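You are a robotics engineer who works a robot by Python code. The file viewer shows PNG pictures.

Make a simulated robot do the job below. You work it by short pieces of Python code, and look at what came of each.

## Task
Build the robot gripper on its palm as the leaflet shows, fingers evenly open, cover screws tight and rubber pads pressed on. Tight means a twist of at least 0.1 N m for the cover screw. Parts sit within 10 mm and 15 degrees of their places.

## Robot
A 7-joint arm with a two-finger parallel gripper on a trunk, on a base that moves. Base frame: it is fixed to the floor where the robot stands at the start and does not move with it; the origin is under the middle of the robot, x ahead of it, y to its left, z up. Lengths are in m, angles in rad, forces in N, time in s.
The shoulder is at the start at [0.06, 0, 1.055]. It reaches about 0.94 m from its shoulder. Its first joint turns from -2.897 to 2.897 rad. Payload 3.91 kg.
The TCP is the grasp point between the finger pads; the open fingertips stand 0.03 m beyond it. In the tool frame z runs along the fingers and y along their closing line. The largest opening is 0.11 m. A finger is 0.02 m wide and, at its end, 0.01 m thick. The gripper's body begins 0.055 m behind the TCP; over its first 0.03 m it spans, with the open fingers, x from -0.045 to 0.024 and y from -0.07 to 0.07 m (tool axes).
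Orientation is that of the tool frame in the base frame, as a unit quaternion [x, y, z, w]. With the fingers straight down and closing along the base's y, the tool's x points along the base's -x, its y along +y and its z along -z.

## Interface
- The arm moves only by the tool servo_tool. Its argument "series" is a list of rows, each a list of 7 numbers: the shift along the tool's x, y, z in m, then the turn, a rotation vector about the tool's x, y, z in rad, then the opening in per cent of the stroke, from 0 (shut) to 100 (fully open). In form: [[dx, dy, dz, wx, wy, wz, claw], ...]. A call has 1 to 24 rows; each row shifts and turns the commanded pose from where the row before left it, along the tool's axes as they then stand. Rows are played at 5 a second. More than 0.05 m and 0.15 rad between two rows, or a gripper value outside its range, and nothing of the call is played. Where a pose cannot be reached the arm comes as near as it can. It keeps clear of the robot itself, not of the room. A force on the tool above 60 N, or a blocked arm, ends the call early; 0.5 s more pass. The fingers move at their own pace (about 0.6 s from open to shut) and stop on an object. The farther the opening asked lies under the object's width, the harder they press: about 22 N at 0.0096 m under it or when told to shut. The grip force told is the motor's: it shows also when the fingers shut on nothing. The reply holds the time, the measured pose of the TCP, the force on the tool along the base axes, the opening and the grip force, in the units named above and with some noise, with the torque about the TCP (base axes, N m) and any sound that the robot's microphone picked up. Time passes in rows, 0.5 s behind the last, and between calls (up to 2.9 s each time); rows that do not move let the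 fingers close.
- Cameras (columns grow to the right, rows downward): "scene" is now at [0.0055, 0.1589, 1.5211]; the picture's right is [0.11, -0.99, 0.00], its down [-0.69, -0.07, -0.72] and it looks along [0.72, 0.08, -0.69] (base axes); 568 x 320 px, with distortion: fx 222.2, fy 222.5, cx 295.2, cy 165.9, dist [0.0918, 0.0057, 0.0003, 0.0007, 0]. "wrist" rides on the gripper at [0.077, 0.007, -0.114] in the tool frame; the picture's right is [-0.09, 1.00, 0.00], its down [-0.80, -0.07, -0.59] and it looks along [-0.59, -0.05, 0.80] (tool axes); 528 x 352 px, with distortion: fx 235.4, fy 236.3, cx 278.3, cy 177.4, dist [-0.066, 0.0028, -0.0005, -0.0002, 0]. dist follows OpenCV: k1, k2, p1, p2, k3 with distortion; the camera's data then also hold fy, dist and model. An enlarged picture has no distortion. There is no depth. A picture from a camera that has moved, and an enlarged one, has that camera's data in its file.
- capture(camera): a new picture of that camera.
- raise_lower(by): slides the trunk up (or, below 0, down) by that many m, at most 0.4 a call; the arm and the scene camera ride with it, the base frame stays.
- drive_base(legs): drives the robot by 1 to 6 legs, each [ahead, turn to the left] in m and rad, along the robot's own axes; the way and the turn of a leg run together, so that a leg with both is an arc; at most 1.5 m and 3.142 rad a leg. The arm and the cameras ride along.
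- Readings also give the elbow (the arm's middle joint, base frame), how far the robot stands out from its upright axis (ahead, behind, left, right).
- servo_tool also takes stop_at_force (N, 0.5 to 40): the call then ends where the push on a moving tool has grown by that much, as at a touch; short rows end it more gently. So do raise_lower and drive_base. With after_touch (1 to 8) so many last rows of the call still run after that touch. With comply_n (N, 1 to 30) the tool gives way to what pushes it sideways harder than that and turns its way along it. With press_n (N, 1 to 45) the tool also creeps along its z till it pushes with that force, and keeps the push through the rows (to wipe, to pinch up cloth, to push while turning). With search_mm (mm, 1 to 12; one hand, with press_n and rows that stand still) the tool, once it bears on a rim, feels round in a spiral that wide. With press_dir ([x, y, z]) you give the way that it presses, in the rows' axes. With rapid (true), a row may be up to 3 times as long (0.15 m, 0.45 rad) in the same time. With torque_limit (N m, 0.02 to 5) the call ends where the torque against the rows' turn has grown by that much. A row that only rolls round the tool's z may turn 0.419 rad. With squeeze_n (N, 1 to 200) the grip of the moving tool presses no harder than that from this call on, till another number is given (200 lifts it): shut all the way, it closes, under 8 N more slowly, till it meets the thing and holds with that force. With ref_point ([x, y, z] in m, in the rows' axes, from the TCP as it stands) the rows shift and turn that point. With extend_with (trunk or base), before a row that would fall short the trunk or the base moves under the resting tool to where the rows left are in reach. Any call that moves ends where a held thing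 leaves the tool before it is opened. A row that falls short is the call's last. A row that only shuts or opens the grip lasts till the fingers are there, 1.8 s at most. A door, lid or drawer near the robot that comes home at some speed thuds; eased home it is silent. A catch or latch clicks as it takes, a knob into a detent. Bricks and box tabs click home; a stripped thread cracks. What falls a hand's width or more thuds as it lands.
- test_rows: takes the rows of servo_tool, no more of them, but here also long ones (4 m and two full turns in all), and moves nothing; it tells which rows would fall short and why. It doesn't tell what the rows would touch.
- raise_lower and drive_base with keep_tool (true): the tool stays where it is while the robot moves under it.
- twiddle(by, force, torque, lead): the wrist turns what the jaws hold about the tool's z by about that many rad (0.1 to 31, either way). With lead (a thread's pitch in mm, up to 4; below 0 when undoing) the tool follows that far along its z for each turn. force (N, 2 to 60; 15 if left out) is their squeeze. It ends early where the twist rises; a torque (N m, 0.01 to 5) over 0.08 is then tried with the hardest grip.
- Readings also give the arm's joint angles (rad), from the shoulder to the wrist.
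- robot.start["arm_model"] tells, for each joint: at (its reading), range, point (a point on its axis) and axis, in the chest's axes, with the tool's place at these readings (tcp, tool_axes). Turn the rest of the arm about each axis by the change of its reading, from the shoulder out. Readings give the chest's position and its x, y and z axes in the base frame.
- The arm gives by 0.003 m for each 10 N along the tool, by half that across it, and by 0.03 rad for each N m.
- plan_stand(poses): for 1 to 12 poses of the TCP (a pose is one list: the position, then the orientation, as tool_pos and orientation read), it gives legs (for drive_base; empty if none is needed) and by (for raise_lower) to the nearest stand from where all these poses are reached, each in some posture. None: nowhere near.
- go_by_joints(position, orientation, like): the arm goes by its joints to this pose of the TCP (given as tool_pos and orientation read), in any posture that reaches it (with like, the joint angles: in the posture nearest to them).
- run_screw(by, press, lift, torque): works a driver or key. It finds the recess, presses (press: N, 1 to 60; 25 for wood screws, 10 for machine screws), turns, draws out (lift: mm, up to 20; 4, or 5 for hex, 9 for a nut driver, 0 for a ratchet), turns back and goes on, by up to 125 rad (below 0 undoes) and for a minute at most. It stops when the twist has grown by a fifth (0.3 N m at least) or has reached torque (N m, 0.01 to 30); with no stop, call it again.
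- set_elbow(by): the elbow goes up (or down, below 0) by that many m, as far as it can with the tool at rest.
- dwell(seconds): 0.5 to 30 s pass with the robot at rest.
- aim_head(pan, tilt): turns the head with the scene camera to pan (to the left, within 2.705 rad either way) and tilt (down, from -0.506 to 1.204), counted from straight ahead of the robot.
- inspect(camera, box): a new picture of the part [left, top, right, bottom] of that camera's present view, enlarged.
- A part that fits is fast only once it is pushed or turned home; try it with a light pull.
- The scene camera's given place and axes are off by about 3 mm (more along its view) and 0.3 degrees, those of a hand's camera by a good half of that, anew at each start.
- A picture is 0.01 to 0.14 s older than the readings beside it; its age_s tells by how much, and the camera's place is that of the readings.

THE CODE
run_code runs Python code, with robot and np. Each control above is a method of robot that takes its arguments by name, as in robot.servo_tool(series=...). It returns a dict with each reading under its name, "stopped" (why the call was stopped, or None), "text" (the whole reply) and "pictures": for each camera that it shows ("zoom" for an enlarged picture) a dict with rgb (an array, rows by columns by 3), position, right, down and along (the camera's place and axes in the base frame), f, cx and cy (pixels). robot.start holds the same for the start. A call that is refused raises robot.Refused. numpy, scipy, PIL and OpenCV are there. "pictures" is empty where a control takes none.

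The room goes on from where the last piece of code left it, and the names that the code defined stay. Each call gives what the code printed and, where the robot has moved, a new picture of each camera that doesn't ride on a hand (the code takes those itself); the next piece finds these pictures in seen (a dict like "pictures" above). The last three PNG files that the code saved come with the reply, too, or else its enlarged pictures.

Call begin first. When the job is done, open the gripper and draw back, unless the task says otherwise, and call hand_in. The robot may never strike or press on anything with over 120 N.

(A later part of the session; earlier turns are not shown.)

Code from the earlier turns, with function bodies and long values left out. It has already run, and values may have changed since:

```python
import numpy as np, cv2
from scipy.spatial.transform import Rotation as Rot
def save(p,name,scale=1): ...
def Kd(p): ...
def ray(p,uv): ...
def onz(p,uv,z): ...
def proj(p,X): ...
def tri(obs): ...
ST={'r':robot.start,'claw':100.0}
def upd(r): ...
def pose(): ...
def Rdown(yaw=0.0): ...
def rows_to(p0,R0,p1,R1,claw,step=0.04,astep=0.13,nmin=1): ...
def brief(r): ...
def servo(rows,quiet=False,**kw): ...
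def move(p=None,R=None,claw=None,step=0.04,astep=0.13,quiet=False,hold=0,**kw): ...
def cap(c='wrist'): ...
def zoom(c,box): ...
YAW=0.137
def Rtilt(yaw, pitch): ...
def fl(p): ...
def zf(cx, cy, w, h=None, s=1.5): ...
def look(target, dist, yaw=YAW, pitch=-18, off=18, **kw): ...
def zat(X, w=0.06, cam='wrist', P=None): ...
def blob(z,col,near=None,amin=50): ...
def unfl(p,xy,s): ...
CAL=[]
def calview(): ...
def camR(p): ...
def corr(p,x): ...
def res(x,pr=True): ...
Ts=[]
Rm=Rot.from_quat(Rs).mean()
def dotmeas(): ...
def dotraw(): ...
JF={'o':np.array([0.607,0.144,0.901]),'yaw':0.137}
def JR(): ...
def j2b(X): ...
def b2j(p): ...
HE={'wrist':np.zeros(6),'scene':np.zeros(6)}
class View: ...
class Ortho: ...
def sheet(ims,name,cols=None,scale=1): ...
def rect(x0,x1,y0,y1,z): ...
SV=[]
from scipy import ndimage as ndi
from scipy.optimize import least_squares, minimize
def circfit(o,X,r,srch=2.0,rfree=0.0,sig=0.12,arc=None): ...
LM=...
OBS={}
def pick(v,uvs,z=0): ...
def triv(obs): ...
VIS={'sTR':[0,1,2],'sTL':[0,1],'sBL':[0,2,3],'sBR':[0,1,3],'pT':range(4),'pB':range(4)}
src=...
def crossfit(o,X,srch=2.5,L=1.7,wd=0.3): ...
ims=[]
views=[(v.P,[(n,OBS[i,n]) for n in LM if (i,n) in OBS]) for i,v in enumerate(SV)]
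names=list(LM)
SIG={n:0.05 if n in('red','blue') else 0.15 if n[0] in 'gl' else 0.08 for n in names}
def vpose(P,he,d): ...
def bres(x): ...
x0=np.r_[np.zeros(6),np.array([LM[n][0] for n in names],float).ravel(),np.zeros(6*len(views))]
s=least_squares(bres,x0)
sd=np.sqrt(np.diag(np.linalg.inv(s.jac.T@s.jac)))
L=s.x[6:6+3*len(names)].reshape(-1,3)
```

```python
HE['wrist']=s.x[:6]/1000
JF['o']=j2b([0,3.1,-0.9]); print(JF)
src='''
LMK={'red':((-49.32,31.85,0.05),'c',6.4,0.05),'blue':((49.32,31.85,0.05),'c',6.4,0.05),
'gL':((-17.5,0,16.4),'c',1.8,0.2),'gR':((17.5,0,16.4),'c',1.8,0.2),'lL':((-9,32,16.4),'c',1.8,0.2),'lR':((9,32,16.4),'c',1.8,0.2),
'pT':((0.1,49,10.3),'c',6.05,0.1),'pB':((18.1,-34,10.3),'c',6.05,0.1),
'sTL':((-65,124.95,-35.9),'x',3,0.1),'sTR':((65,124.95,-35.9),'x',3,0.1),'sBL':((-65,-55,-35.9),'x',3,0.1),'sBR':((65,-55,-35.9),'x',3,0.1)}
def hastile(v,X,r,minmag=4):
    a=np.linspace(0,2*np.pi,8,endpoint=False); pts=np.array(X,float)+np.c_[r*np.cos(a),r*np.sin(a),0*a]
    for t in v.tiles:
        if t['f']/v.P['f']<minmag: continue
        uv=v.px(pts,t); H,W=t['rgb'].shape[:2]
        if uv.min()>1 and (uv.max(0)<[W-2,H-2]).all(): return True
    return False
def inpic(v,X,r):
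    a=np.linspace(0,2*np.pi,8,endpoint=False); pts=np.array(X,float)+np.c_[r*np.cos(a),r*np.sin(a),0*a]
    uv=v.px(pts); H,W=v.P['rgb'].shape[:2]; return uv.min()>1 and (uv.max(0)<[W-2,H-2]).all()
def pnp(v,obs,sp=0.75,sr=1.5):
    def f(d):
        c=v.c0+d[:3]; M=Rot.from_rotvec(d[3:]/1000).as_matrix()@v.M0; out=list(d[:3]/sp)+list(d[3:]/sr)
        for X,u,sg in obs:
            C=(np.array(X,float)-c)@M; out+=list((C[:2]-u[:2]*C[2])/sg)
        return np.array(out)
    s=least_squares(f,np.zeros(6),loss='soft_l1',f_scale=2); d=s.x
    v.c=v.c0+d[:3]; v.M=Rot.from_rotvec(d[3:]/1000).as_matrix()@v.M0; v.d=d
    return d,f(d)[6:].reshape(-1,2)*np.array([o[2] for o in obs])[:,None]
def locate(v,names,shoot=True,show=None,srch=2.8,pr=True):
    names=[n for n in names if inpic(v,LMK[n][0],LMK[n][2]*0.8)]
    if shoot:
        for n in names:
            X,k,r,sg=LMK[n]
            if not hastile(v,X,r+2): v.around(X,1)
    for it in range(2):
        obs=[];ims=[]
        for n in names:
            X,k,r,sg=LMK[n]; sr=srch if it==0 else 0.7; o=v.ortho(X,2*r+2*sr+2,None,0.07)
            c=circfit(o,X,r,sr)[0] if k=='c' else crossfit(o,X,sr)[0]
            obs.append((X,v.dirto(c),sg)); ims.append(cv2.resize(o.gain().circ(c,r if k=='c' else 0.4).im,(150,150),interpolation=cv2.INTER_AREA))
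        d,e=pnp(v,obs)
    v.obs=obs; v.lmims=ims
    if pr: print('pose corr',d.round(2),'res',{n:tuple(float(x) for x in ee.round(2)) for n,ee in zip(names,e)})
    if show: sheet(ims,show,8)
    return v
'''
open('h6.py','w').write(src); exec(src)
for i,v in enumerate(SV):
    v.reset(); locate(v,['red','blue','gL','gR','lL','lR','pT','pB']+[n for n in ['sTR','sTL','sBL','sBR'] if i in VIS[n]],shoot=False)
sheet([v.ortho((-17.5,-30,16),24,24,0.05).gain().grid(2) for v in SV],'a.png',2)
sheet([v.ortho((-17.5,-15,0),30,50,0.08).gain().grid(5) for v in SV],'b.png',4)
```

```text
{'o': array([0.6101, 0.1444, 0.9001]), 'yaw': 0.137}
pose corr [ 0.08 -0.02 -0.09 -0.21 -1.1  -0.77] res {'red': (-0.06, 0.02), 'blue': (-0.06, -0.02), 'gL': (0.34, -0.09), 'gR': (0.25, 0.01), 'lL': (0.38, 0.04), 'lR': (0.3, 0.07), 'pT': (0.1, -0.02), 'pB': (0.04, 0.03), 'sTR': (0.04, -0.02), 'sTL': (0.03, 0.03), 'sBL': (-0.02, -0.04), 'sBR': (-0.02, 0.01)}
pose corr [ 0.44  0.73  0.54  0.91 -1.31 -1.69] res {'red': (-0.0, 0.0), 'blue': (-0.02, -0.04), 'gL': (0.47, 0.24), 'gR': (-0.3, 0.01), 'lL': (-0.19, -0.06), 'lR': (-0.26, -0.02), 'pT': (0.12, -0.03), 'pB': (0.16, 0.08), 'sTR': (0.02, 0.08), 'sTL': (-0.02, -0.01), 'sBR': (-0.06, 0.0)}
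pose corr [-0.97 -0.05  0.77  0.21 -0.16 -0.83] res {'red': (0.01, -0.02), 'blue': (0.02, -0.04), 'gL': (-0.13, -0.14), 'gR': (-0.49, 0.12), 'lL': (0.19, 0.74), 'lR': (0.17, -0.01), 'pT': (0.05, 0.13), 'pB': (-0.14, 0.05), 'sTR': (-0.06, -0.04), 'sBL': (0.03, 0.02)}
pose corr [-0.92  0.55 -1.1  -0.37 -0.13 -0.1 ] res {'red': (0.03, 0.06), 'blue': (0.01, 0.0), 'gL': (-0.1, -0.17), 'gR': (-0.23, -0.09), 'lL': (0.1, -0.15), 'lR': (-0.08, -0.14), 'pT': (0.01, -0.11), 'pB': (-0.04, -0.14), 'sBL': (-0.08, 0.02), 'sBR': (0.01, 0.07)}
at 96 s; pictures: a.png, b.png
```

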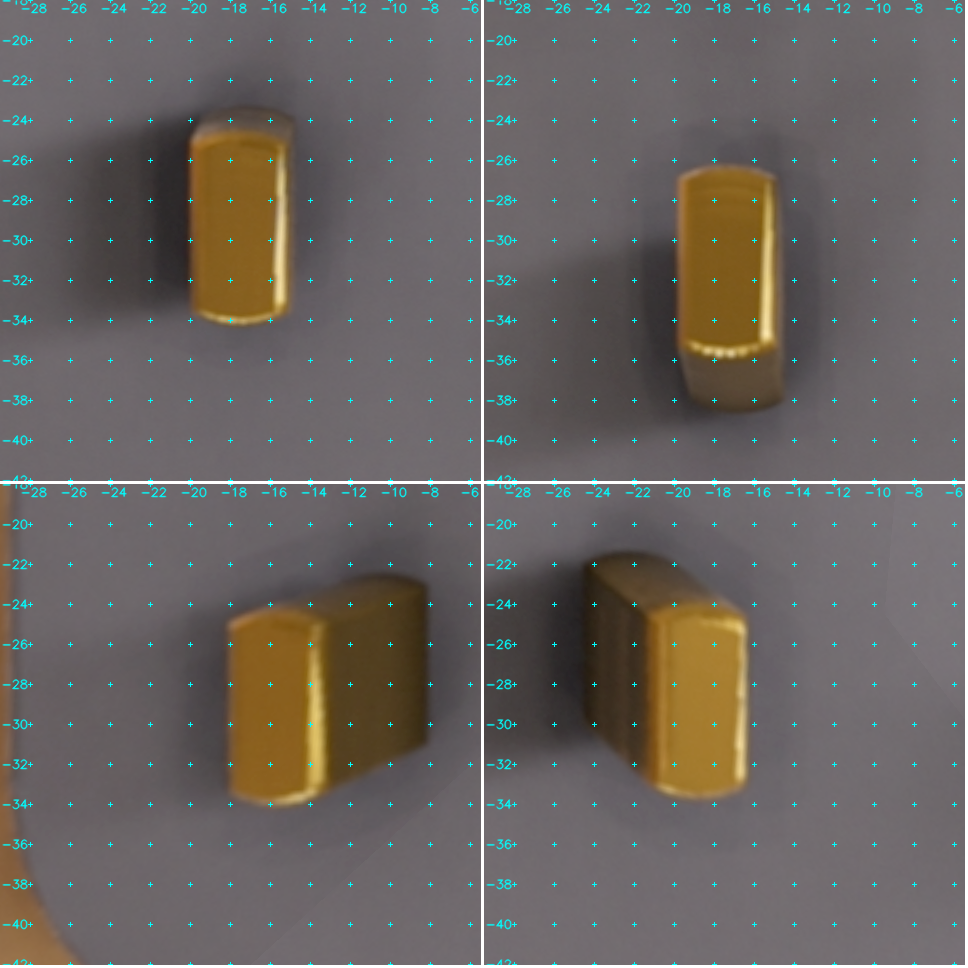

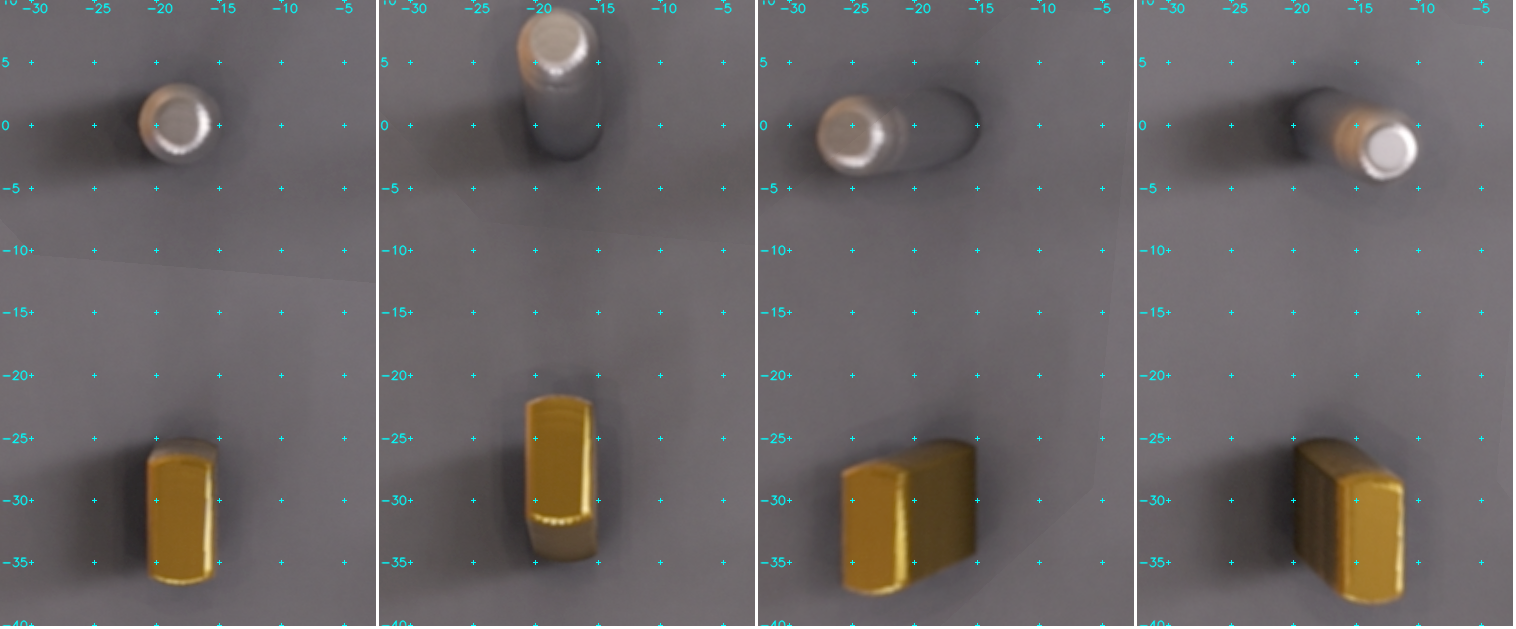

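```python
for n,p in dict(orange=[0.8656,0.527,0.848],blue=[0.8893,0.3909,0.848],link1=[0.8861,0.2692,0.848],link2=[0.7355,0.5401,0.848],green=[0.6372,0.4992,0.848],fing1=[0.6146,0.3284,0.848],fing2=[0.6554,-0.143,0.848],gear=[0.7033,-0.0058,0.848],pad1=[0.6202,0.0238,0.848],pad2=[0.6131,-0.0528,0.848],screws=[0.7693,-0.1514,0.848],drv=[0.8152,0.3425,0.848]).items(): print(n,b2j(p).round())
def lookj(X,dist,yaw=0,pitch=0,off=18,quiet=True,zmin=0.93):
    p,R=look(j2b(X),dist/1000,yaw=YAW+np.radians(yaw),pitch=pitch,off=off); assert p[2]>zmin,p
    r=move(p,R,hold=3,quiet=quiet)
    if r['stopped']: print('STOP',r['stopped'])
    return View()
move(j2b([60,20,120]),Rdown(YAW),quiet=True)
vA=lookj((150,30,-45),230,pitch=-15); locate(vA,['blue','sTR','sBR','pB','pT']); vA.around((160,68,-45),18); vA.around((120,-8,-40),12); vA.around((195,-25,-40),12)
vB=lookj((150,30,-45),230,pitch=12); locate(vB,['blue','sTR','sBR','pB','pT']); vB.around((160,68,-45),18); vB.around((120,-8,-40),12); vB.around((195,-25,-40),12)
sheet([v.ortho((160,25,-45),130,150,0.2).gain().grid(10) for v in (vA,vB)],'a.png')
```

```text
orange [-344.  305.  -52.]
blue [-206.  310.  -52.]
link1 [-86. 290. -52.]
link2 [-375.  178.  -52.]
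green [-348.   75.  -52.]
fing1 [-182.   30.  -52.]
fing2 [291.   6. -52.]
gear [162.  72. -52.]
pad1 [121.  -6. -52.]
pad2 [196. -24. -52.]
screws [315. 117. -52.]
drv [-168.  230.  -52.]
pose corr [ 1.16  0.26 -1.01 -0.28 -0.12 -0.43] res {'blue': (-0.03, -0.03), 'sTR': (0.06, -0.04), 'pT': (0.02, 0.2)}
pose corr [ 0.22 -1.2   0.98  0.07  0.41 -1.14] res {'blue': (-0.03, -0.06), 'sTR': (-0.09, 0.07), 'pB': (0.03, 0.22), 'pT': (0.29, 0.0)}
at 102 s; pictures: scene, a.png
```

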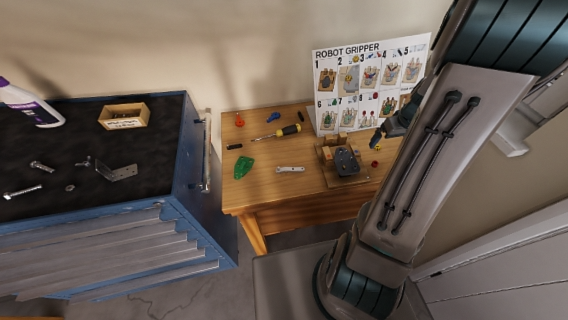

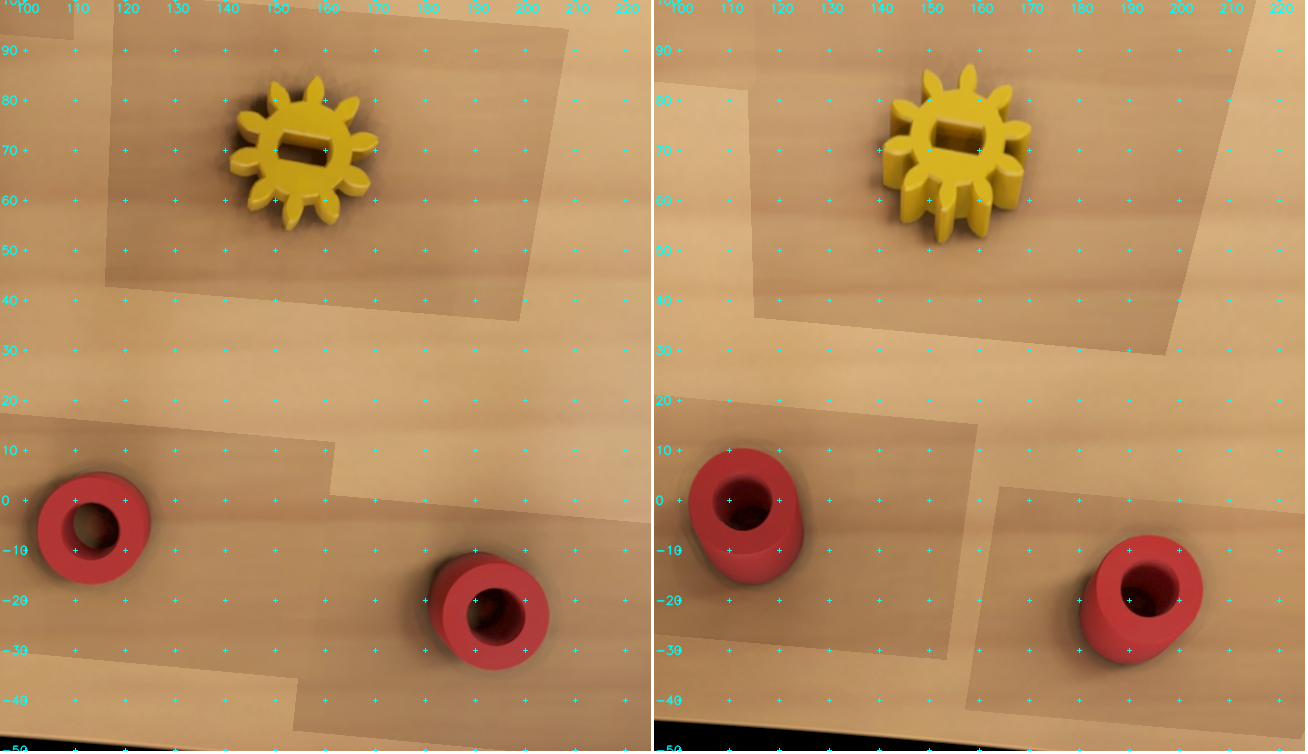

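```python
print(triv([(vA,pick(vA,(155.6,69.5),-45)),(vB,pick(vB,(155.6,72.4),-45))]))
for g in [((113,-6),(112.7,0)),((194,-23.2),(194,-17.8))]:
    ob=[]
    for v,xy in zip((vA,vB),g):
        X=np.r_[xy,-45]; o=v.ortho(X,30,30,0.07); c,R_,sc=circfit(o,X,10.6,1.2,0.4); ob.append((v,v.dirto(c))); print(c,R_)
    print(triv(ob))
print('bottom tooth',triv([(vA,pick(vA,(152.8,54),-45)),(vB,pick(vB,(152.8,51.7),-45))]))
sheet([v.ortho((155.3,69,-40.2),44,44,0.06).gain().grid(5) for v in (vA,vB)],'a.png')
print(vA.c,vB.c)
```

```text
(array([155.2446,  68.346 , -39.8576]), array([0.03, 0.03]))
[113.16  -6.12 -45.  ] 10.759999999999998
[112.64  -0.12 -45.  ] 10.659999999999998
(array([114.3882,  -4.9279, -33.6778]), array([0.15, 0.15]))
[194.08 -23.24 -45.  ] 10.679999999999998
[194.06 -17.74 -45.  ] 10.759999999999998
(array([191.4219, -21.3017, -34.3917]), array([0.19, 0.19]))
bottom tooth (array([153.0439,  54.6827, -49.3575]), array([0.02, 0.02]))
[140.9735  18.1297 183.8957] [140.7954 -84.6691 154.2023]
at 102 s; pictures: a.png
```

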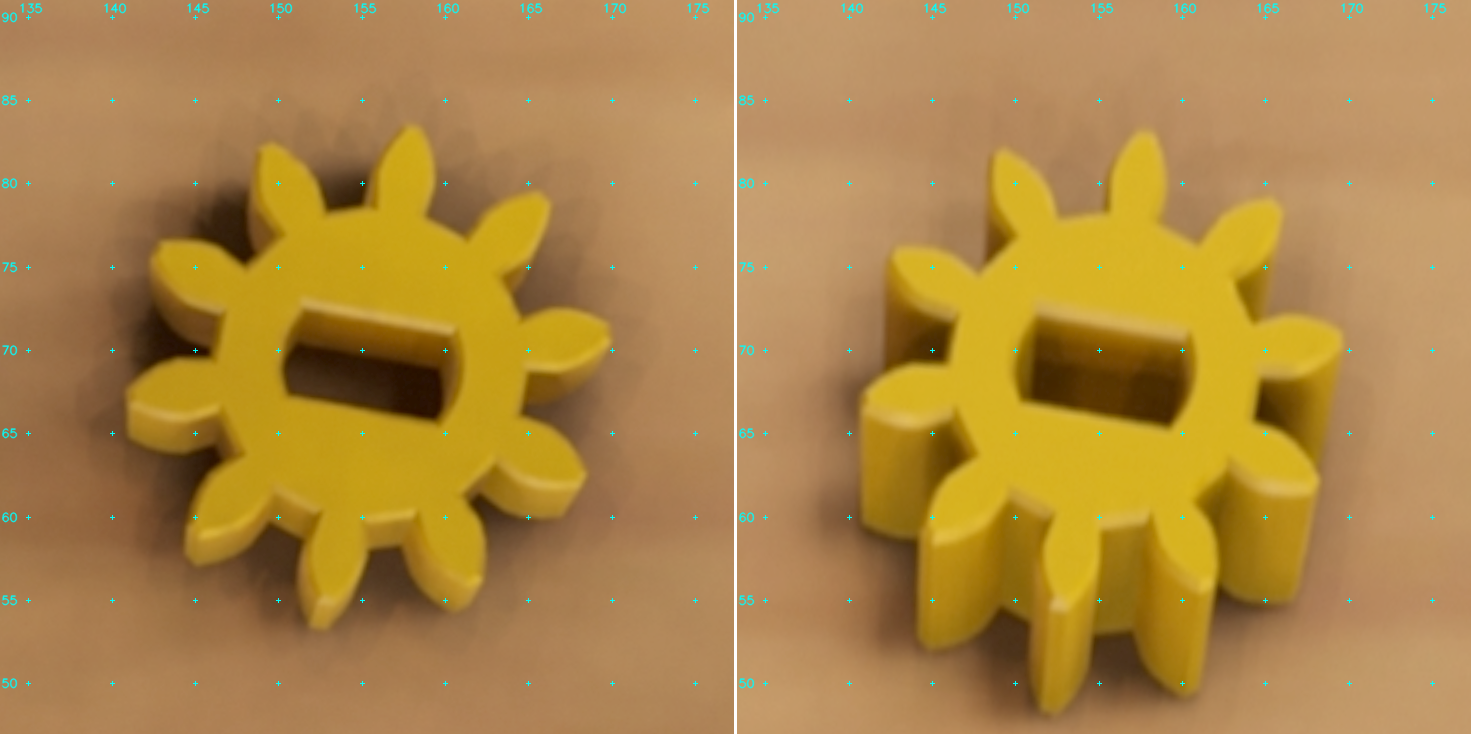

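```python
MT=np.mean(Ts,0)*1000; MR=Rm.as_matrix()
MT=MT+MR@HE['wrist'][:3]*1000; MR=MR@Rot.from_rotvec(HE['wrist'][3:]).as_matrix(); print(MT)
src='''
def toolof(v):
    Rt=v.M@MR.T; return v.c-Rt@MT,Rt
def tooljr():
    p,R=pose(); return b2j(p),JR().T@R.as_matrix()
def RJ(psi,pitch=0): return JR().T@Rtilt(JF['yaw']+np.radians(psi),np.radians(pitch)).as_matrix()
def angs(Rt):
    y=Rt[:,1]; return np.round([np.degrees(np.arctan2(-y[1],-y[0])),np.degrees(Rt[0,2]),np.degrees(Rt[1,2])],2)
def relrows(cur,p1,R1,claw=None,step=40,astep=0.13,nmin=1):
    claw=ST['claw'] if claw is None else claw
    return rows_to(cur[0]/1000,Rot.from_matrix(cur[1]),np.array(p1,float)/1000,Rot.from_matrix(R1),claw,step/1000,astep,nmin)
def goj(p1,R1,cur=None,claw=None,step=40,astep=0.13,hold=2,quiet=True,nmin=1,**kw):
    cur=tooljr() if cur is None else cur; claw=ST['claw'] if claw is None else claw
    if np.isscalar(R1): R1=RJ(R1)
    rows=relrows(cur,p1,R1,claw,step,astep,nmin)+[[0,0,0,0,0,0,float(claw)]]*hold
    while rows:
        r=servo(rows[:24],quiet=True,**kw); rows=rows[24:]
        if r['stopped']: break
    if r['stopped'] or not quiet: bj(r)
    return r
def bj(r=None):
    r=r or ST['r']; p=b2j(r['tool_pos']); Rt=JR().T@Rot.from_quat(r['orientation']).as_matrix()
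    print('t%.0f'%r['time'],'J',p.round(1),angs(Rt),'F',(np.array(r['wrist_force'])@JR()).round(1),'T',(np.array(r['wrist_torque'])@JR()).round(2),'op %.1f'%(r['opening']*1000),'gf',r['finger_force'],'stop:',r['stopped'],[(k,r[k]) for k in r if 'sound' in k or 'hear' in k])
def dj(d,claw=None,hold=2,n=1,quiet=True,**kw):
    p,R=tooljr(); return goj(p+np.array(d,float),R,(p,R),claw,hold=hold,nmin=n,quiet=quiet,**kw)
'''
open('h7.py','w').write(src); exec(src)
goj((100,0,110),0); goj((-17.5,-10,75),54,claw=26)
v=View(); save(fl(v.P),'a.png',1.5); print(tooljr()[0],toolof(v)[0],ST['r']['opening'])
```

```text
[  76.901     7.8146 -113.9404]
[-16.7101 -13.0107  71.3   ] [-15.8868 -12.6235  70.7748] 0.0282
at 105 s; pictures: scene, a.png
```

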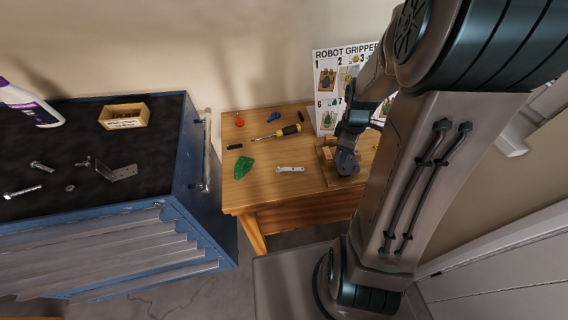

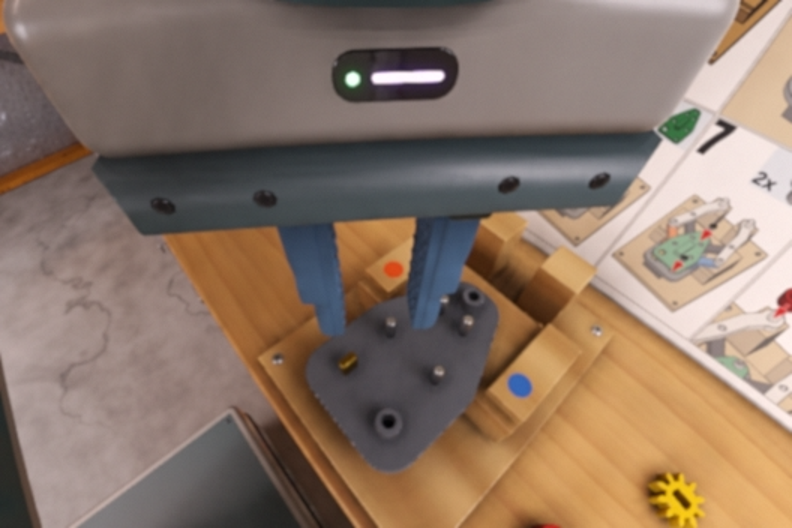

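```python
LL=['red','blue','pB','sBL','sTR']
locate(v,LL,show='b.png')
p,Rt=toolof(v); print(p,angs(Rt))
v.cover([p+Rt@np.array([x,y,z]) for x in(-10,10) for y in (-30,30) for z in (0,32)])
def toolplane(v,x,y0,y1,z0,z1,res=0.08):
    p,Rt=toolof(v); gy,gz=np.meshgrid(np.arange(y1,y0,-res),np.arange(z0,z1,res))
    im=v.sample(p+np.stack([np.full_like(gy,x),gy,gz],-1)@Rt.T); im=(255*(im/255.)**0.6).astype(np.uint8)
    for y in range(-30,31,5):
        for z in range(-10,41,5): cv2.drawMarker(im,(int(round((y1-y)/res)),int(round((z-z0)/res))),(255,255,0) if (y and z!=30) else (255,0,0),cv2.MARKER_CROSS,5,1)
    return im
save(toolplane(v,10,-35,35,-15,40),'a.png')
last=p
for d in [(0.5,0,0),(0.5,0,0),(-1,0,0),(0,0.5,0),(0,-1,0),(0,0,-10),(0,0,10),(0,0,0)]:
    dj(d); v=View(); locate(v,LL,pr=False); p,Rt=toolof(v); print(d,(p-last).round(2),angs(Rt),v.d.round(1)); last=p
```

```text
pose corr [-0.44  0.27  0.78  2.08 -1.23 -0.98] res {'red': (-0.0, -0.02), 'blue': (0.01, -0.02), 'pB': (0.03, 0.17), 'sBL': (0.03, 0.0), 'sTR': (-0.08, 0.08)}
[-16.1383 -12.0637  71.5926] [54.15  0.12  0.12]
(0.5, 0, 0) [-0.02 -0.07 -0.07] [54.11  0.08  0.12] [-0.4  0.3  0.8  2.2 -0.8 -0.9]
(0.5, 0, 0) [1.14 0.84 0.93] [54.11  0.1   0.13] [-0.6  0.3  0.4 -0.4 -0.3 -0.9]
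(-1, 0, 0) [-0.3  -1.03  0.95] [54.12  0.12  0.08] [ 0.1 -0.4  0.4  0.6 -1.4 -0.6]
(0, 0.5, 0) [-0.88  0.15 -0.08] [54.15  0.03  0.13] [-1.6  0.1  0.9  0.7 -2.5 -1.3]
(0, -1, 0) [ 0.05 -0.02 -0.01] [54.13  0.03  0.15] [-1.6  0.   0.9  1.  -2.5 -1.4]
(0, 0, -10) [ -0.28  -0.2  -10.64] [54.13  0.07  0.13] [ 0.3  0.1 -0.5  0.3 -1.6  0.3]
(0, 0, 10) [0.99 0.16 9.78] [54.12  0.13  0.11] [-0.4 -0.7  0.2 -0.1 -0.5  0.2]
(0, 0, 0) [-0.05 -0.12 -0.1 ] [54.11  0.1   0.1 ] [-0.3 -0.7  0.2 -0.  -0.1  0.1]
at 111 s; pictures: scene, b.png, a.png
```

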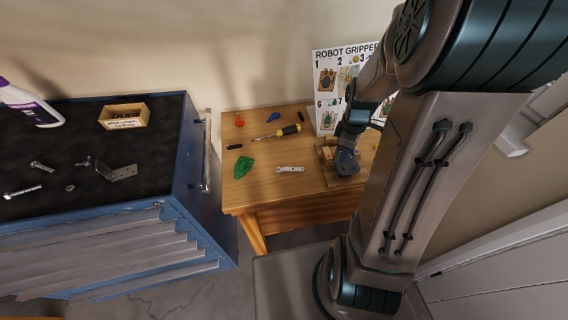

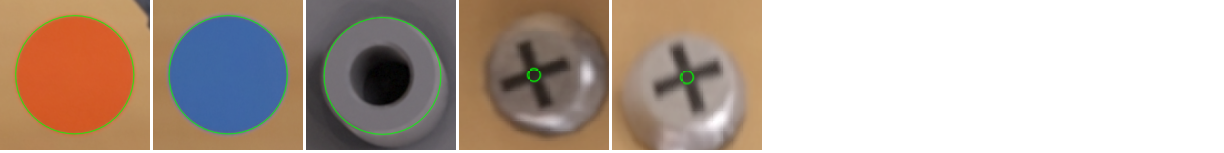

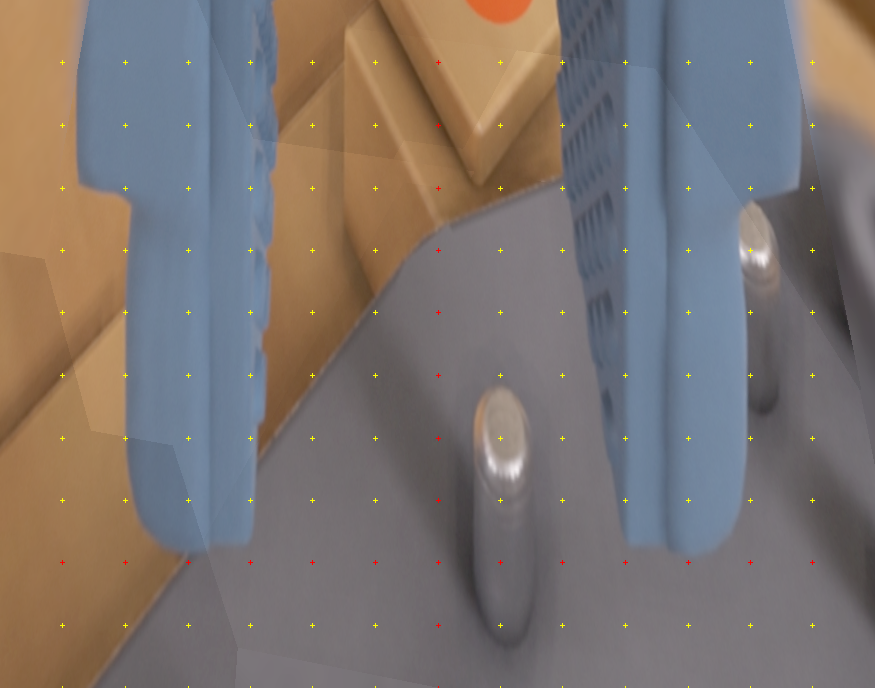

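```python
src='''
def dens(P,closed=True,st=0.4):
    P=np.array(P,float); 
    if closed: P=np.vstack([P,P[:1]])
    L=np.r_[0,np.cumsum(np.linalg.norm(np.diff(P,axis=0),axis=1))]; t=np.arange(st/2,L[-1],st)
    Q=np.c_[np.interp(t,L,P[:,0]),np.interp(t,L,P[:,1])]; Q2=np.c_[np.interp(t+.05,L,P[:,0]),np.interp(t+.05,L,P[:,1])]
    T=Q2-Q; T/=np.linalg.norm(T,axis=1)[:,None]+1e-12
    return Q,np.c_[T[:,1],-T[:,0]]
def arc(c,r,a0=0,a1=360,n=40):
    a=np.radians(np.linspace(a0,a1,n)); return np.c_[c[0]+r*np.cos(a),c[1]+r*np.sin(a)]
def rot2(a): a=np.radians(a); return np.array([[np.cos(a),-np.sin(a)],[np.sin(a),np.cos(a)]])
def place(P,q): return np.array(P,float)@rot2(q[2]).T+np.array(q[:2])
def gearline(angles,prof):
    prof=np.array(prof,float); t=np.vstack([prof*[1,-1],prof[::-1]])
    return np.vstack([t@rot2(a).T for a in angles])
PIN_PROF=[(9.2,1.35),(10.5,1.6),(11.7,1.75),(12.8,1.55),(13.8,1.0),(14.6,0.4)]
MOD={'pinion':[gearline(18+36*np.arange(10),PIN_PROF),np.vstack([arc((0,0),5.4,-31,31,8),arc((0,0),5.4,149,211,8),arc((0,0),5.4,-31,-31,1)])]}
def edgefit(o,model,q0,sx=2.5,sa=6,sig=0.15,mask=None):
    im=o.raw.astype(np.float32); sg=sig/o.res
    gx=cv2.merge([ndi.gaussian_filter(im[...,i],sg,order=(0,1)) for i in range(3)])/np.float32(o.res)
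    gy=cv2.merge([ndi.gaussian_filter(im[...,i],sg,order=(1,0)) for i in range(3)])/np.float32(-o.res)
    D=[dens(m,False) for m in model]; Q=np.vstack([d[0] for d in D]); N=np.vstack([d[1] for d in D])
    if mask is not None: k=mask(place(Q,q0)); Q=Q[k]; N=N[k]
    def sc(C,a):
        q=Q@rot2(a).T; n=N@rot2(a).T; uv=o.uv(C[:,None,:]+q[None]).astype(np.float32)
        A=cv2.remap(gx,uv[...,0],uv[...,1],cv2.INTER_LINEAR); B=cv2.remap(gy,uv[...,0],uv[...,1],cv2.INTER_LINEAR)
        nx=n[None,:,0,None];ny=n[None,:,1,None]
        return np.sqrt(np.maximum(np.linalg.norm(A*nx+B*ny,axis=-1)-np.linalg.norm(-A*ny+B*nx,axis=-1),0)+1).mean(1)
    cen=Q.mean(0); rad=np.sqrt(((Q-cen)**2).sum(1).mean()); q=np.array(q0,float)
    for rng,arng,st in [(sx,sa,0.2),(0.25,np.degrees(0.3/rad) if sa else 0,0.05)]:
        g=np.arange(-rng,rng+1e-6,st); G=np.stack(np.meshgrid(g,g),-1).reshape(-1,2); da=np.degrees(st/rad); best=None; c=place(cen,q)
        for a in q[2]+da*np.arange(-int(arng/da),int(arng/da)+1):
            C=c-rot2(a)@cen+G; s=sc(C,a); i=s.argmax()
            if best is None or s[i]>best[0]: best=(s[i],np.r_[C[i],a])
        q=best[1]
    return q,best[0]
def drawm(o,model,q,z=None,col=(0,255,0)):
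    for m in model:
        P=place(m,q); o.poly(P if z is None else np.c_[P,np.full(len(P),z)],col,False)
    return o
def fingers(o,v,op=None,col=(255,0,255)):
    p,Rt=toolof(v); h=(ST['r']['opening']*1000 if op is None else op)/2
    for s in (-1,1): o.poly([(p+Rt@np.array([x,s*y,30]))[:2] for x,y in [(-10,h),(10,h),(10,h+10),(-10,h+10)]],col)
    return o
'''
open('h8.py','w').write(src); exec(src)
for v in (vA,vB):
    o=v.ortho((155.3,69,-39.7),44,44,0.06); print(edgefit(o,MOD['pinion'],(155.3,68.5,-10)))
dj((0,0,30)); goj((155.3,68.4,100),-46.2,claw=38); goj((155.3,68.4,15),-46.2)
v=View(); locate(v,['sTR']); v.around((155.3,68.4,-40),22)
o=v.ortho((155.3,69,-39.7),70,70,0.08); q,sc=edgefit(o,MOD['pinion'],(155.3,68.5,-10)); print(q,sc,toolof(v)[0],angs(toolof(v)[1]))
save(fingers(drawm(o.gain().grid(5),MOD['pinion'],q),v).im,'a.png'); save(fl(v.P),'b.png')
```

```text
(array([155.5497,  68.9486, -10.5221]), np.float64(11.073133945387184))
(array([155.2997,  68.3486, -10.5221]), np.float64(10.652610835103848))
pose corr [ 0.61  0.03 -0.07 -0.01 -0.38 -0.24] res {'sTR': (-0.01, 0.01)}
[155.0497  68.8486 -10.5221] 10.960277261166848 [151.9284  68.9787  13.8465] [-46.5    0.26   0.03]
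at 116 s; pictures: scene, a.png, b.png
```

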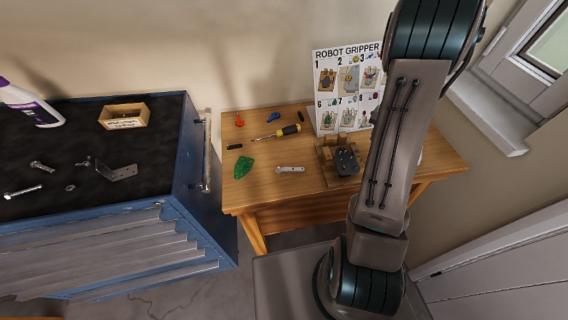

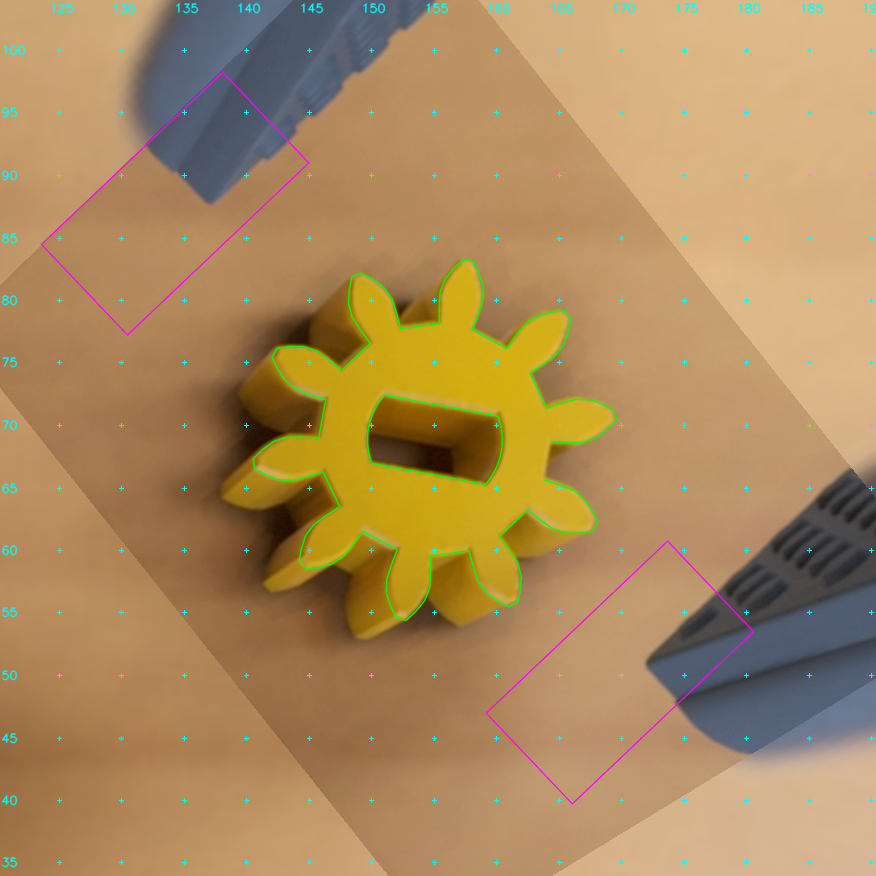

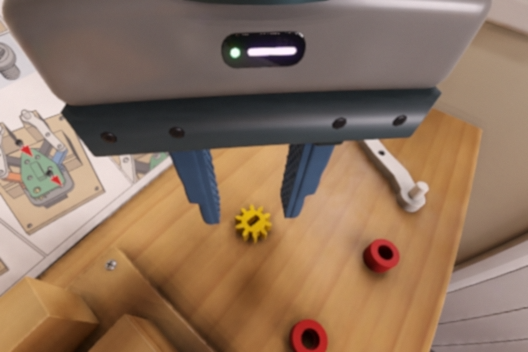

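```python
src='''
CMD={'p':None,'R':None}; LOG=[]
def servo(rows,quiet=False,**kw):
    r=upd(robot.servo_tool(series=rows,**kw)); ST['claw']=rows[-1][6]
    if CMD['p'] is not None and not r['stopped'] and not any(k in kw for k in ('press_n','comply_n','ref_point')):
        for row in rows:
            CMD['p']=CMD['p']+CMD['R']@np.array(row[:3])*1000; CMD['R']=CMD['R']@Rot.from_rotvec(row[3:6]).as_matrix()
        LOG.append((r['time'],tooljr()[0]-CMD['p']))
    else:
        CMD['p'],CMD['R']=tooljr(); LOG.append((r['time'],np.zeros(3)))
    if not quiet: brief(r)
    return r
'''
open('h9.py','w').write(src); exec(src)
CMD['p'],CMD['R']=toolof(v)
goj((155.05,68.85,-10),-46.5,toolof(v),quiet=False)
v=View(); locate(v,['sTR']); v.around((155.3,68.4,-40),18)
o=v.ortho((155.3,69,-39.7),70,70,0.1); q,sc=edgefit(o,MOD['pinion'],(155.3,68.5,-10)); print(q,sc,toolof(v)[0],angs(toolof(v)[1]))
p,Rt=toolof(v)
r=goj((q[0],q[1],-23),q[2]-36,(p,Rt),step=1.5,hold=0,stop_at_force=3,quiet=False); print(r['text'])
v=View(); locate(v,['sTR']); v.around((155.3,68.4,-40),18)
o=v.ortho((155.3,69,-39.7),70,70,0.1); q,sc=edgefit(o,MOD['pinion'],(155.3,68.5,-10)); print(q,sc,toolof(v)[0],angs(toolof(v)[1]))
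save(fingers(drawm(o.gain().grid(5),MOD['pinion'],q),v).im,'a.png')
```

```text
t117 J [156.3  68.7  -8.2] [-46.49  -0.15   0.21] F [-0.1 -0.5  0.4] T [-0.   -0.01 -0.02] op 41.7 gf 0.1 stop: None []
pose corr [ 0.79 -0.33 -0.4  -0.34 -0.45 -0.25] res {'sTR': (-0.01, 0.0)}
[153.201   70.2056  -7.9117] 1.417317158138501 [156.4206  69.0412  -9.4436] [-46.38  -0.27   0.15]
t120 J [153.4  69.7 -20.2] [-43.85   0.1   -0.05] F [-0.8  0.6  0.3] T [0.01 0.03 0.  ] op 41.7 gf 0.0 stop: stopped in row 10: the force on the tool changed by as much as was asked; the commanded pose now lies on the row's line, as far along as the tool got []
time: 119.6
tool_pos: [0.7001, 0.002, 0.8799]
orientation: [0.309, 0.951, -0.001, 0.0]
wrist_force: [0.5, 0.9, 0.3]
wrist_torque: [0.03, -0.01, 0.0]
opening: 0.0417
finger_force: 0.0
joint angles: [0.401, 0.651, -0.232, 1.84, 0.22, 0.675, 0.014]
elbow: [0.4951, 0.1387, 1.3342]
joints allow a turn about the tool's z of: [3.665, -4.014]
trunk travel left (down, up): [-0.5, 0.11]
robot x, y, heading: [0.186, 0.2014, 0.144]
stands out: [0.541, 0.258, 0.258, 0.334]
chest position: [0.1861, 0.2058, 1.0552]
chest axes: [[0.9897, 0.1429, 0.0], [-0.1429, 0.9897, 0.0], [0.0, 0.0, 1.0]]
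head pan, tilt: [-0.201, 0.949]
stopped in row 10: the force on the tool changed by as much as was asked; the commanded pose now lies on the row's line, as far along as the tool got
pose corr [ 1.31 -0.23 -0.43 -0.29 -0.57 -0.39] res {'sTR': (-0.01, 0.0)}
[157.852   66.0635  -5.0403] 1.6855503656241069 [153.9116  70.8677 -21.0628] [-43.89   0.18  -0.05]
at 120 s; pictures: scene, a.png
```

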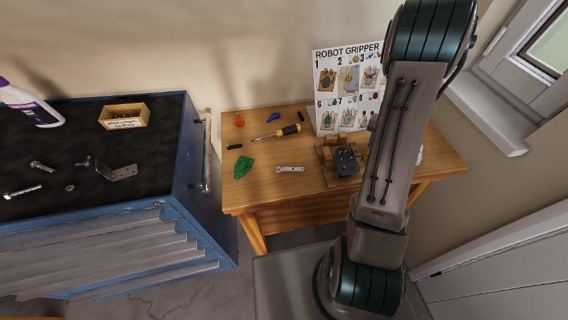

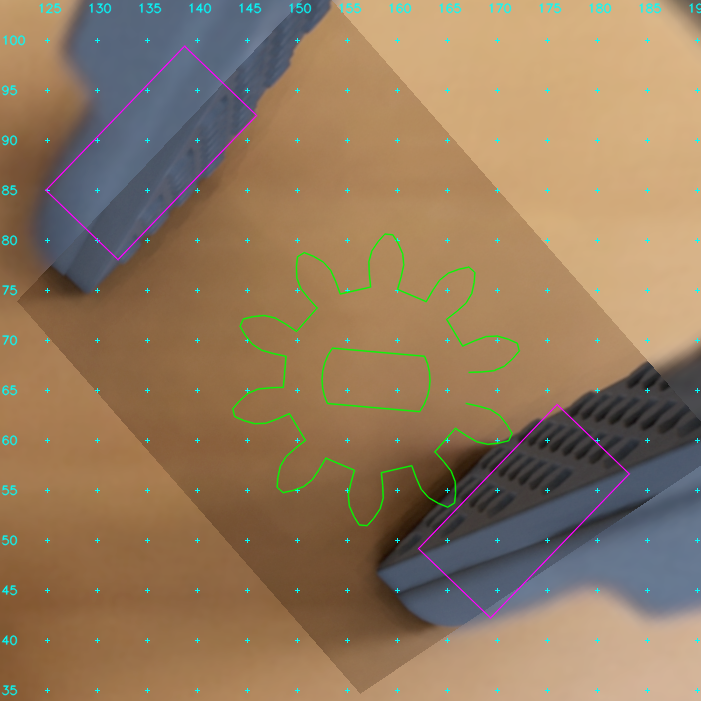

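```python
save(fl(v.P),'a.png',1.5); P=cap(); save(fl(P),'b.png',1.5); save(zoom('scene',[330,120,440,195]),'c.png',1.5)
```

```text
at 120 s; pictures: a.png, b.png, c.png
```

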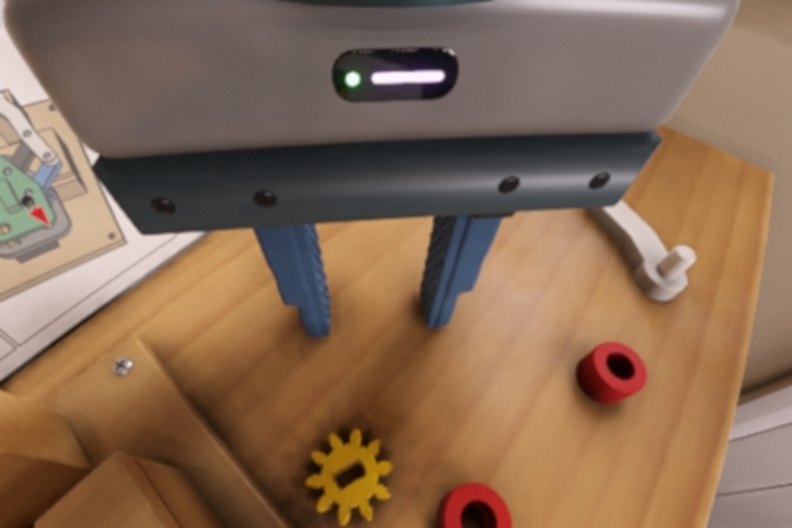

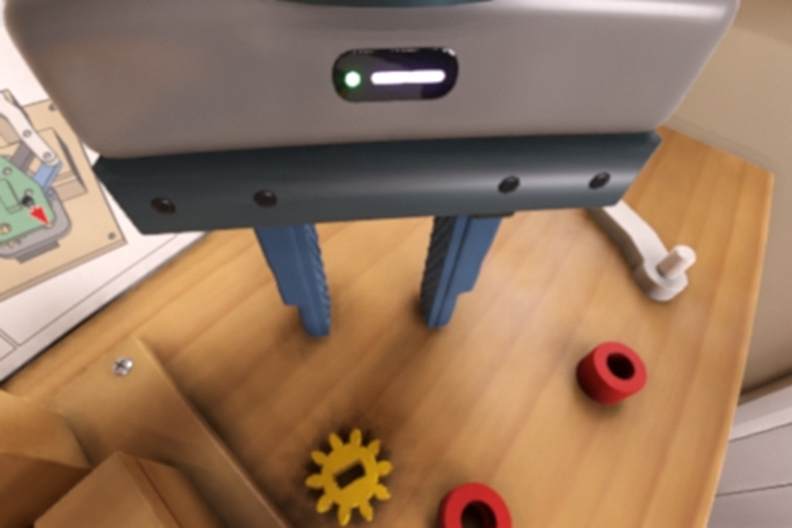

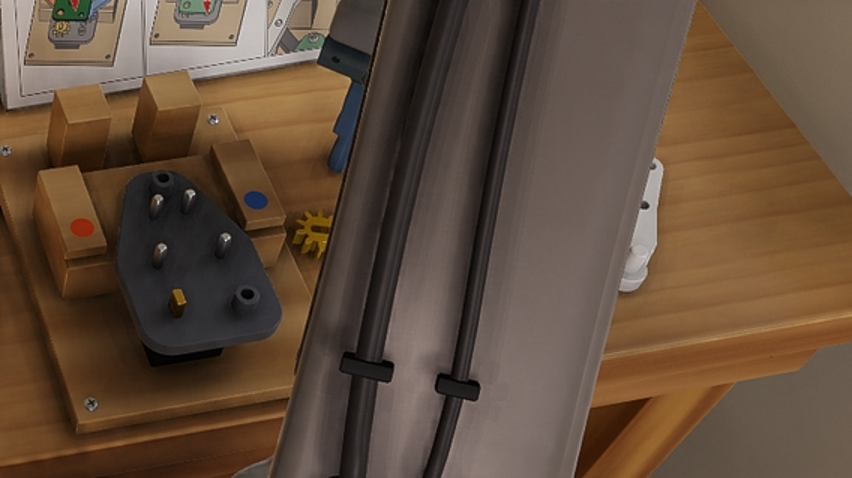

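```python
X=v.onz(np.r_[cv2.undistortPoints(np.array([[[527-349/1.5,351-476/1.5]]]),*Kd(v.P)).ravel(),1],-39.7); print(X)
print([k for k in r.keys()])
dj((0,0,60),n=4,quiet=False); goj((X[0],X[1],70),0,quiet=False)
v=View(); locate(v,['blue','sTR','pB','pT','red']); v.around(X,40)
o=v.ortho(X,50,50,0.08); q,sc=edgefit(o,MOD['pinion'],(X[0],X[1],-10),2,90); print(q,sc)
save(drawm(v.ortho(X,130,130,0.15).gain().grid(10),MOD['pinion'],q).im,'a.png'); save(fl(v.P),'b.png')
```

```text
[ 97.7988  33.6792 -39.7   ]
['stopped', 'text', 'time', 'tool_pos', 'orientation', 'wrist_force', 'wrist_torque', 'opening', 'finger_force', 'joint angles', 'elbow', "joints allow a turn about the tool's z of", 'trunk travel left (down, up)', 'robot x, y, heading', 'stands out', 'chest position', 'chest axes', 'head pan, tilt', 'stopped in row 10', 'pictures']
t121 J [154.8  70.3  39.7] [-43.85   0.26   0.  ] F [0.1 0.4 0.4] T [ 0.01  0.02 -0.02] op 41.7 gf 0.0 stop: None []
t123 J [98.8 34.1 69.3] [-0.05 -0.21  0.24] F [-0.6  0.2  0.8] T [0.02 0.02 0.  ] op 41.7 gf 0.1 stop: None []
pose corr [ 0.27  0.52  0.    0.65  0.04 -0.21] res {'blue': (-0.06, -0.03), 'sTR': (0.06, 0.03), 'pB': (0.08, 0.08), 'pT': (0.13, 0.03), 'red': (-0.01, -0.0)}
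[ 98.6907  33.7011 -20.7024] 11.708414839070036
at 123 s; pictures: scene, a.png, b.png
```

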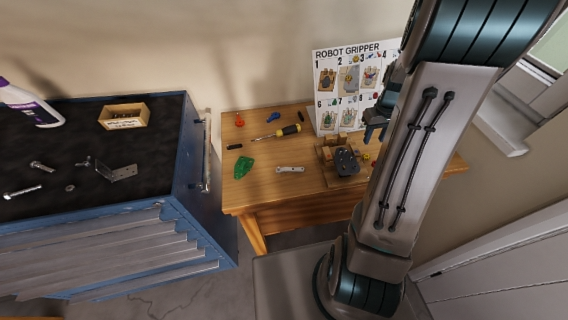

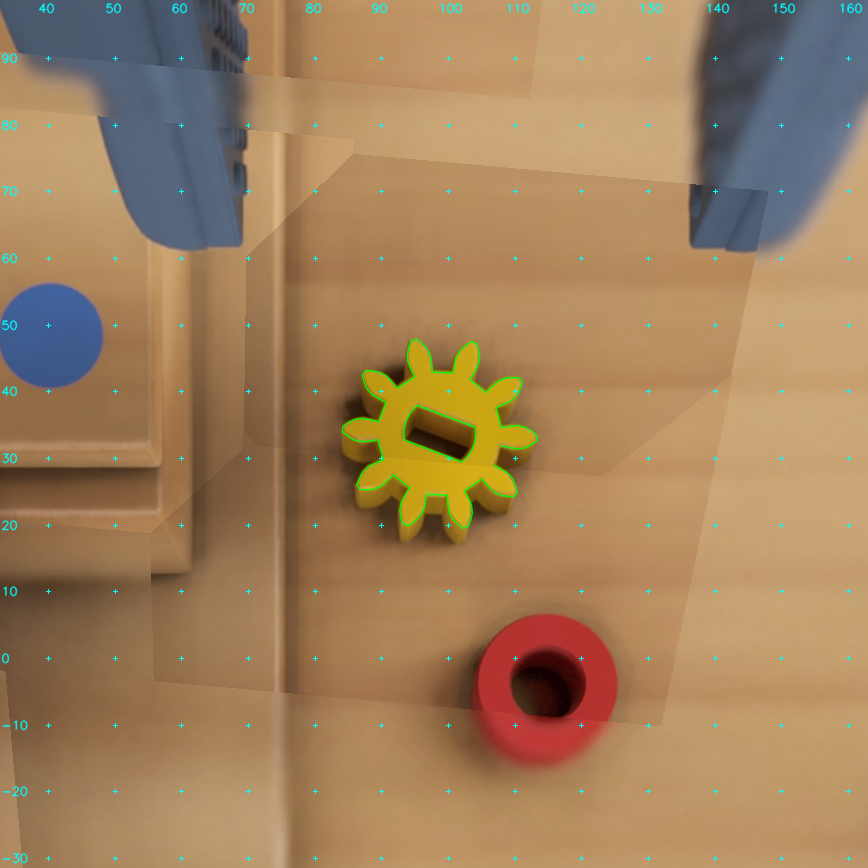

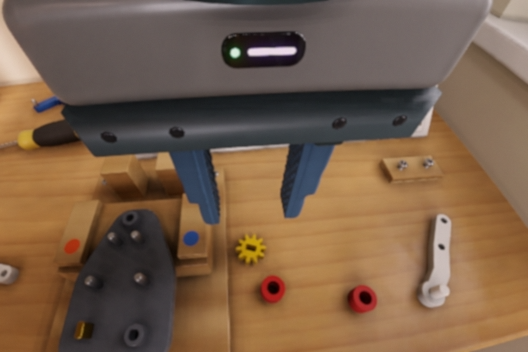

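```python
PQ=q.copy()
def seep(model,q0,z,r,lms=(),sx=2.5,sa=6,name='a.png',size=None,res=0.1,fing=True,mask=None):
    v=View()
    if lms: locate(v,list(lms))
    D=np.vstack([place(m,q0) for m in MOD[model]]); lo=D.min(0)-4; hi=D.max(0)+4
    v.cover(rect(lo[0],hi[0],lo[1],hi[1],z)); c=(lo+hi)/2; w,h=(hi-lo)+(size or 30)
    o=v.ortho((c[0],c[1],z),w,h,res); q,sc=edgefit(o,MOD[model],q0,sx,sa,mask=mask)
    p,Rt=toolof(v); print(model,q.round(2),'score %.1f'%sc,'tool',p.round(2),angs(Rt))
    drawm(o.gain().grid(5),MOD[model],q)
    if fing: fingers(o,v)
    if name: save(o.im,name)
    v.o=o; return v,q,sc
psi=PQ[2]+108; g=PQ[:2]+rot2(psi)@[0,2.0]
goj((g[0],g[1],60),psi,claw=31); goj((g[0],g[1],8),psi,step=12,quiet=False)
v,q,sc=seep('pinion',PQ,-39.7,20,['blue','pB','sTR','pT'],size=45); save(fl(v.P),'b.png')
```

```text
t127 J [95.9 33.2  7. ] [87.26  0.23 -0.1 ] F [ 0.2  0.3 -0.1] T [ 0.    0.01 -0.01] op 34.3 gf 0.0 stop: None []
pose corr [ 0.64  1.61 -1.21 -0.25  3.87  2.79] res {'blue': (-0.05, -0.18), 'pB': (0.09, 0.03), 'sTR': (0.21, 0.14), 'pT': (-0.07, 0.51)}
pinion [ 99.39  34.85 -20.44] score 10.9 tool [96.55 34.91  7.38] [87.56 -0.   -0.2 ]
at 127 s; pictures: scene, a.png, b.png
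```

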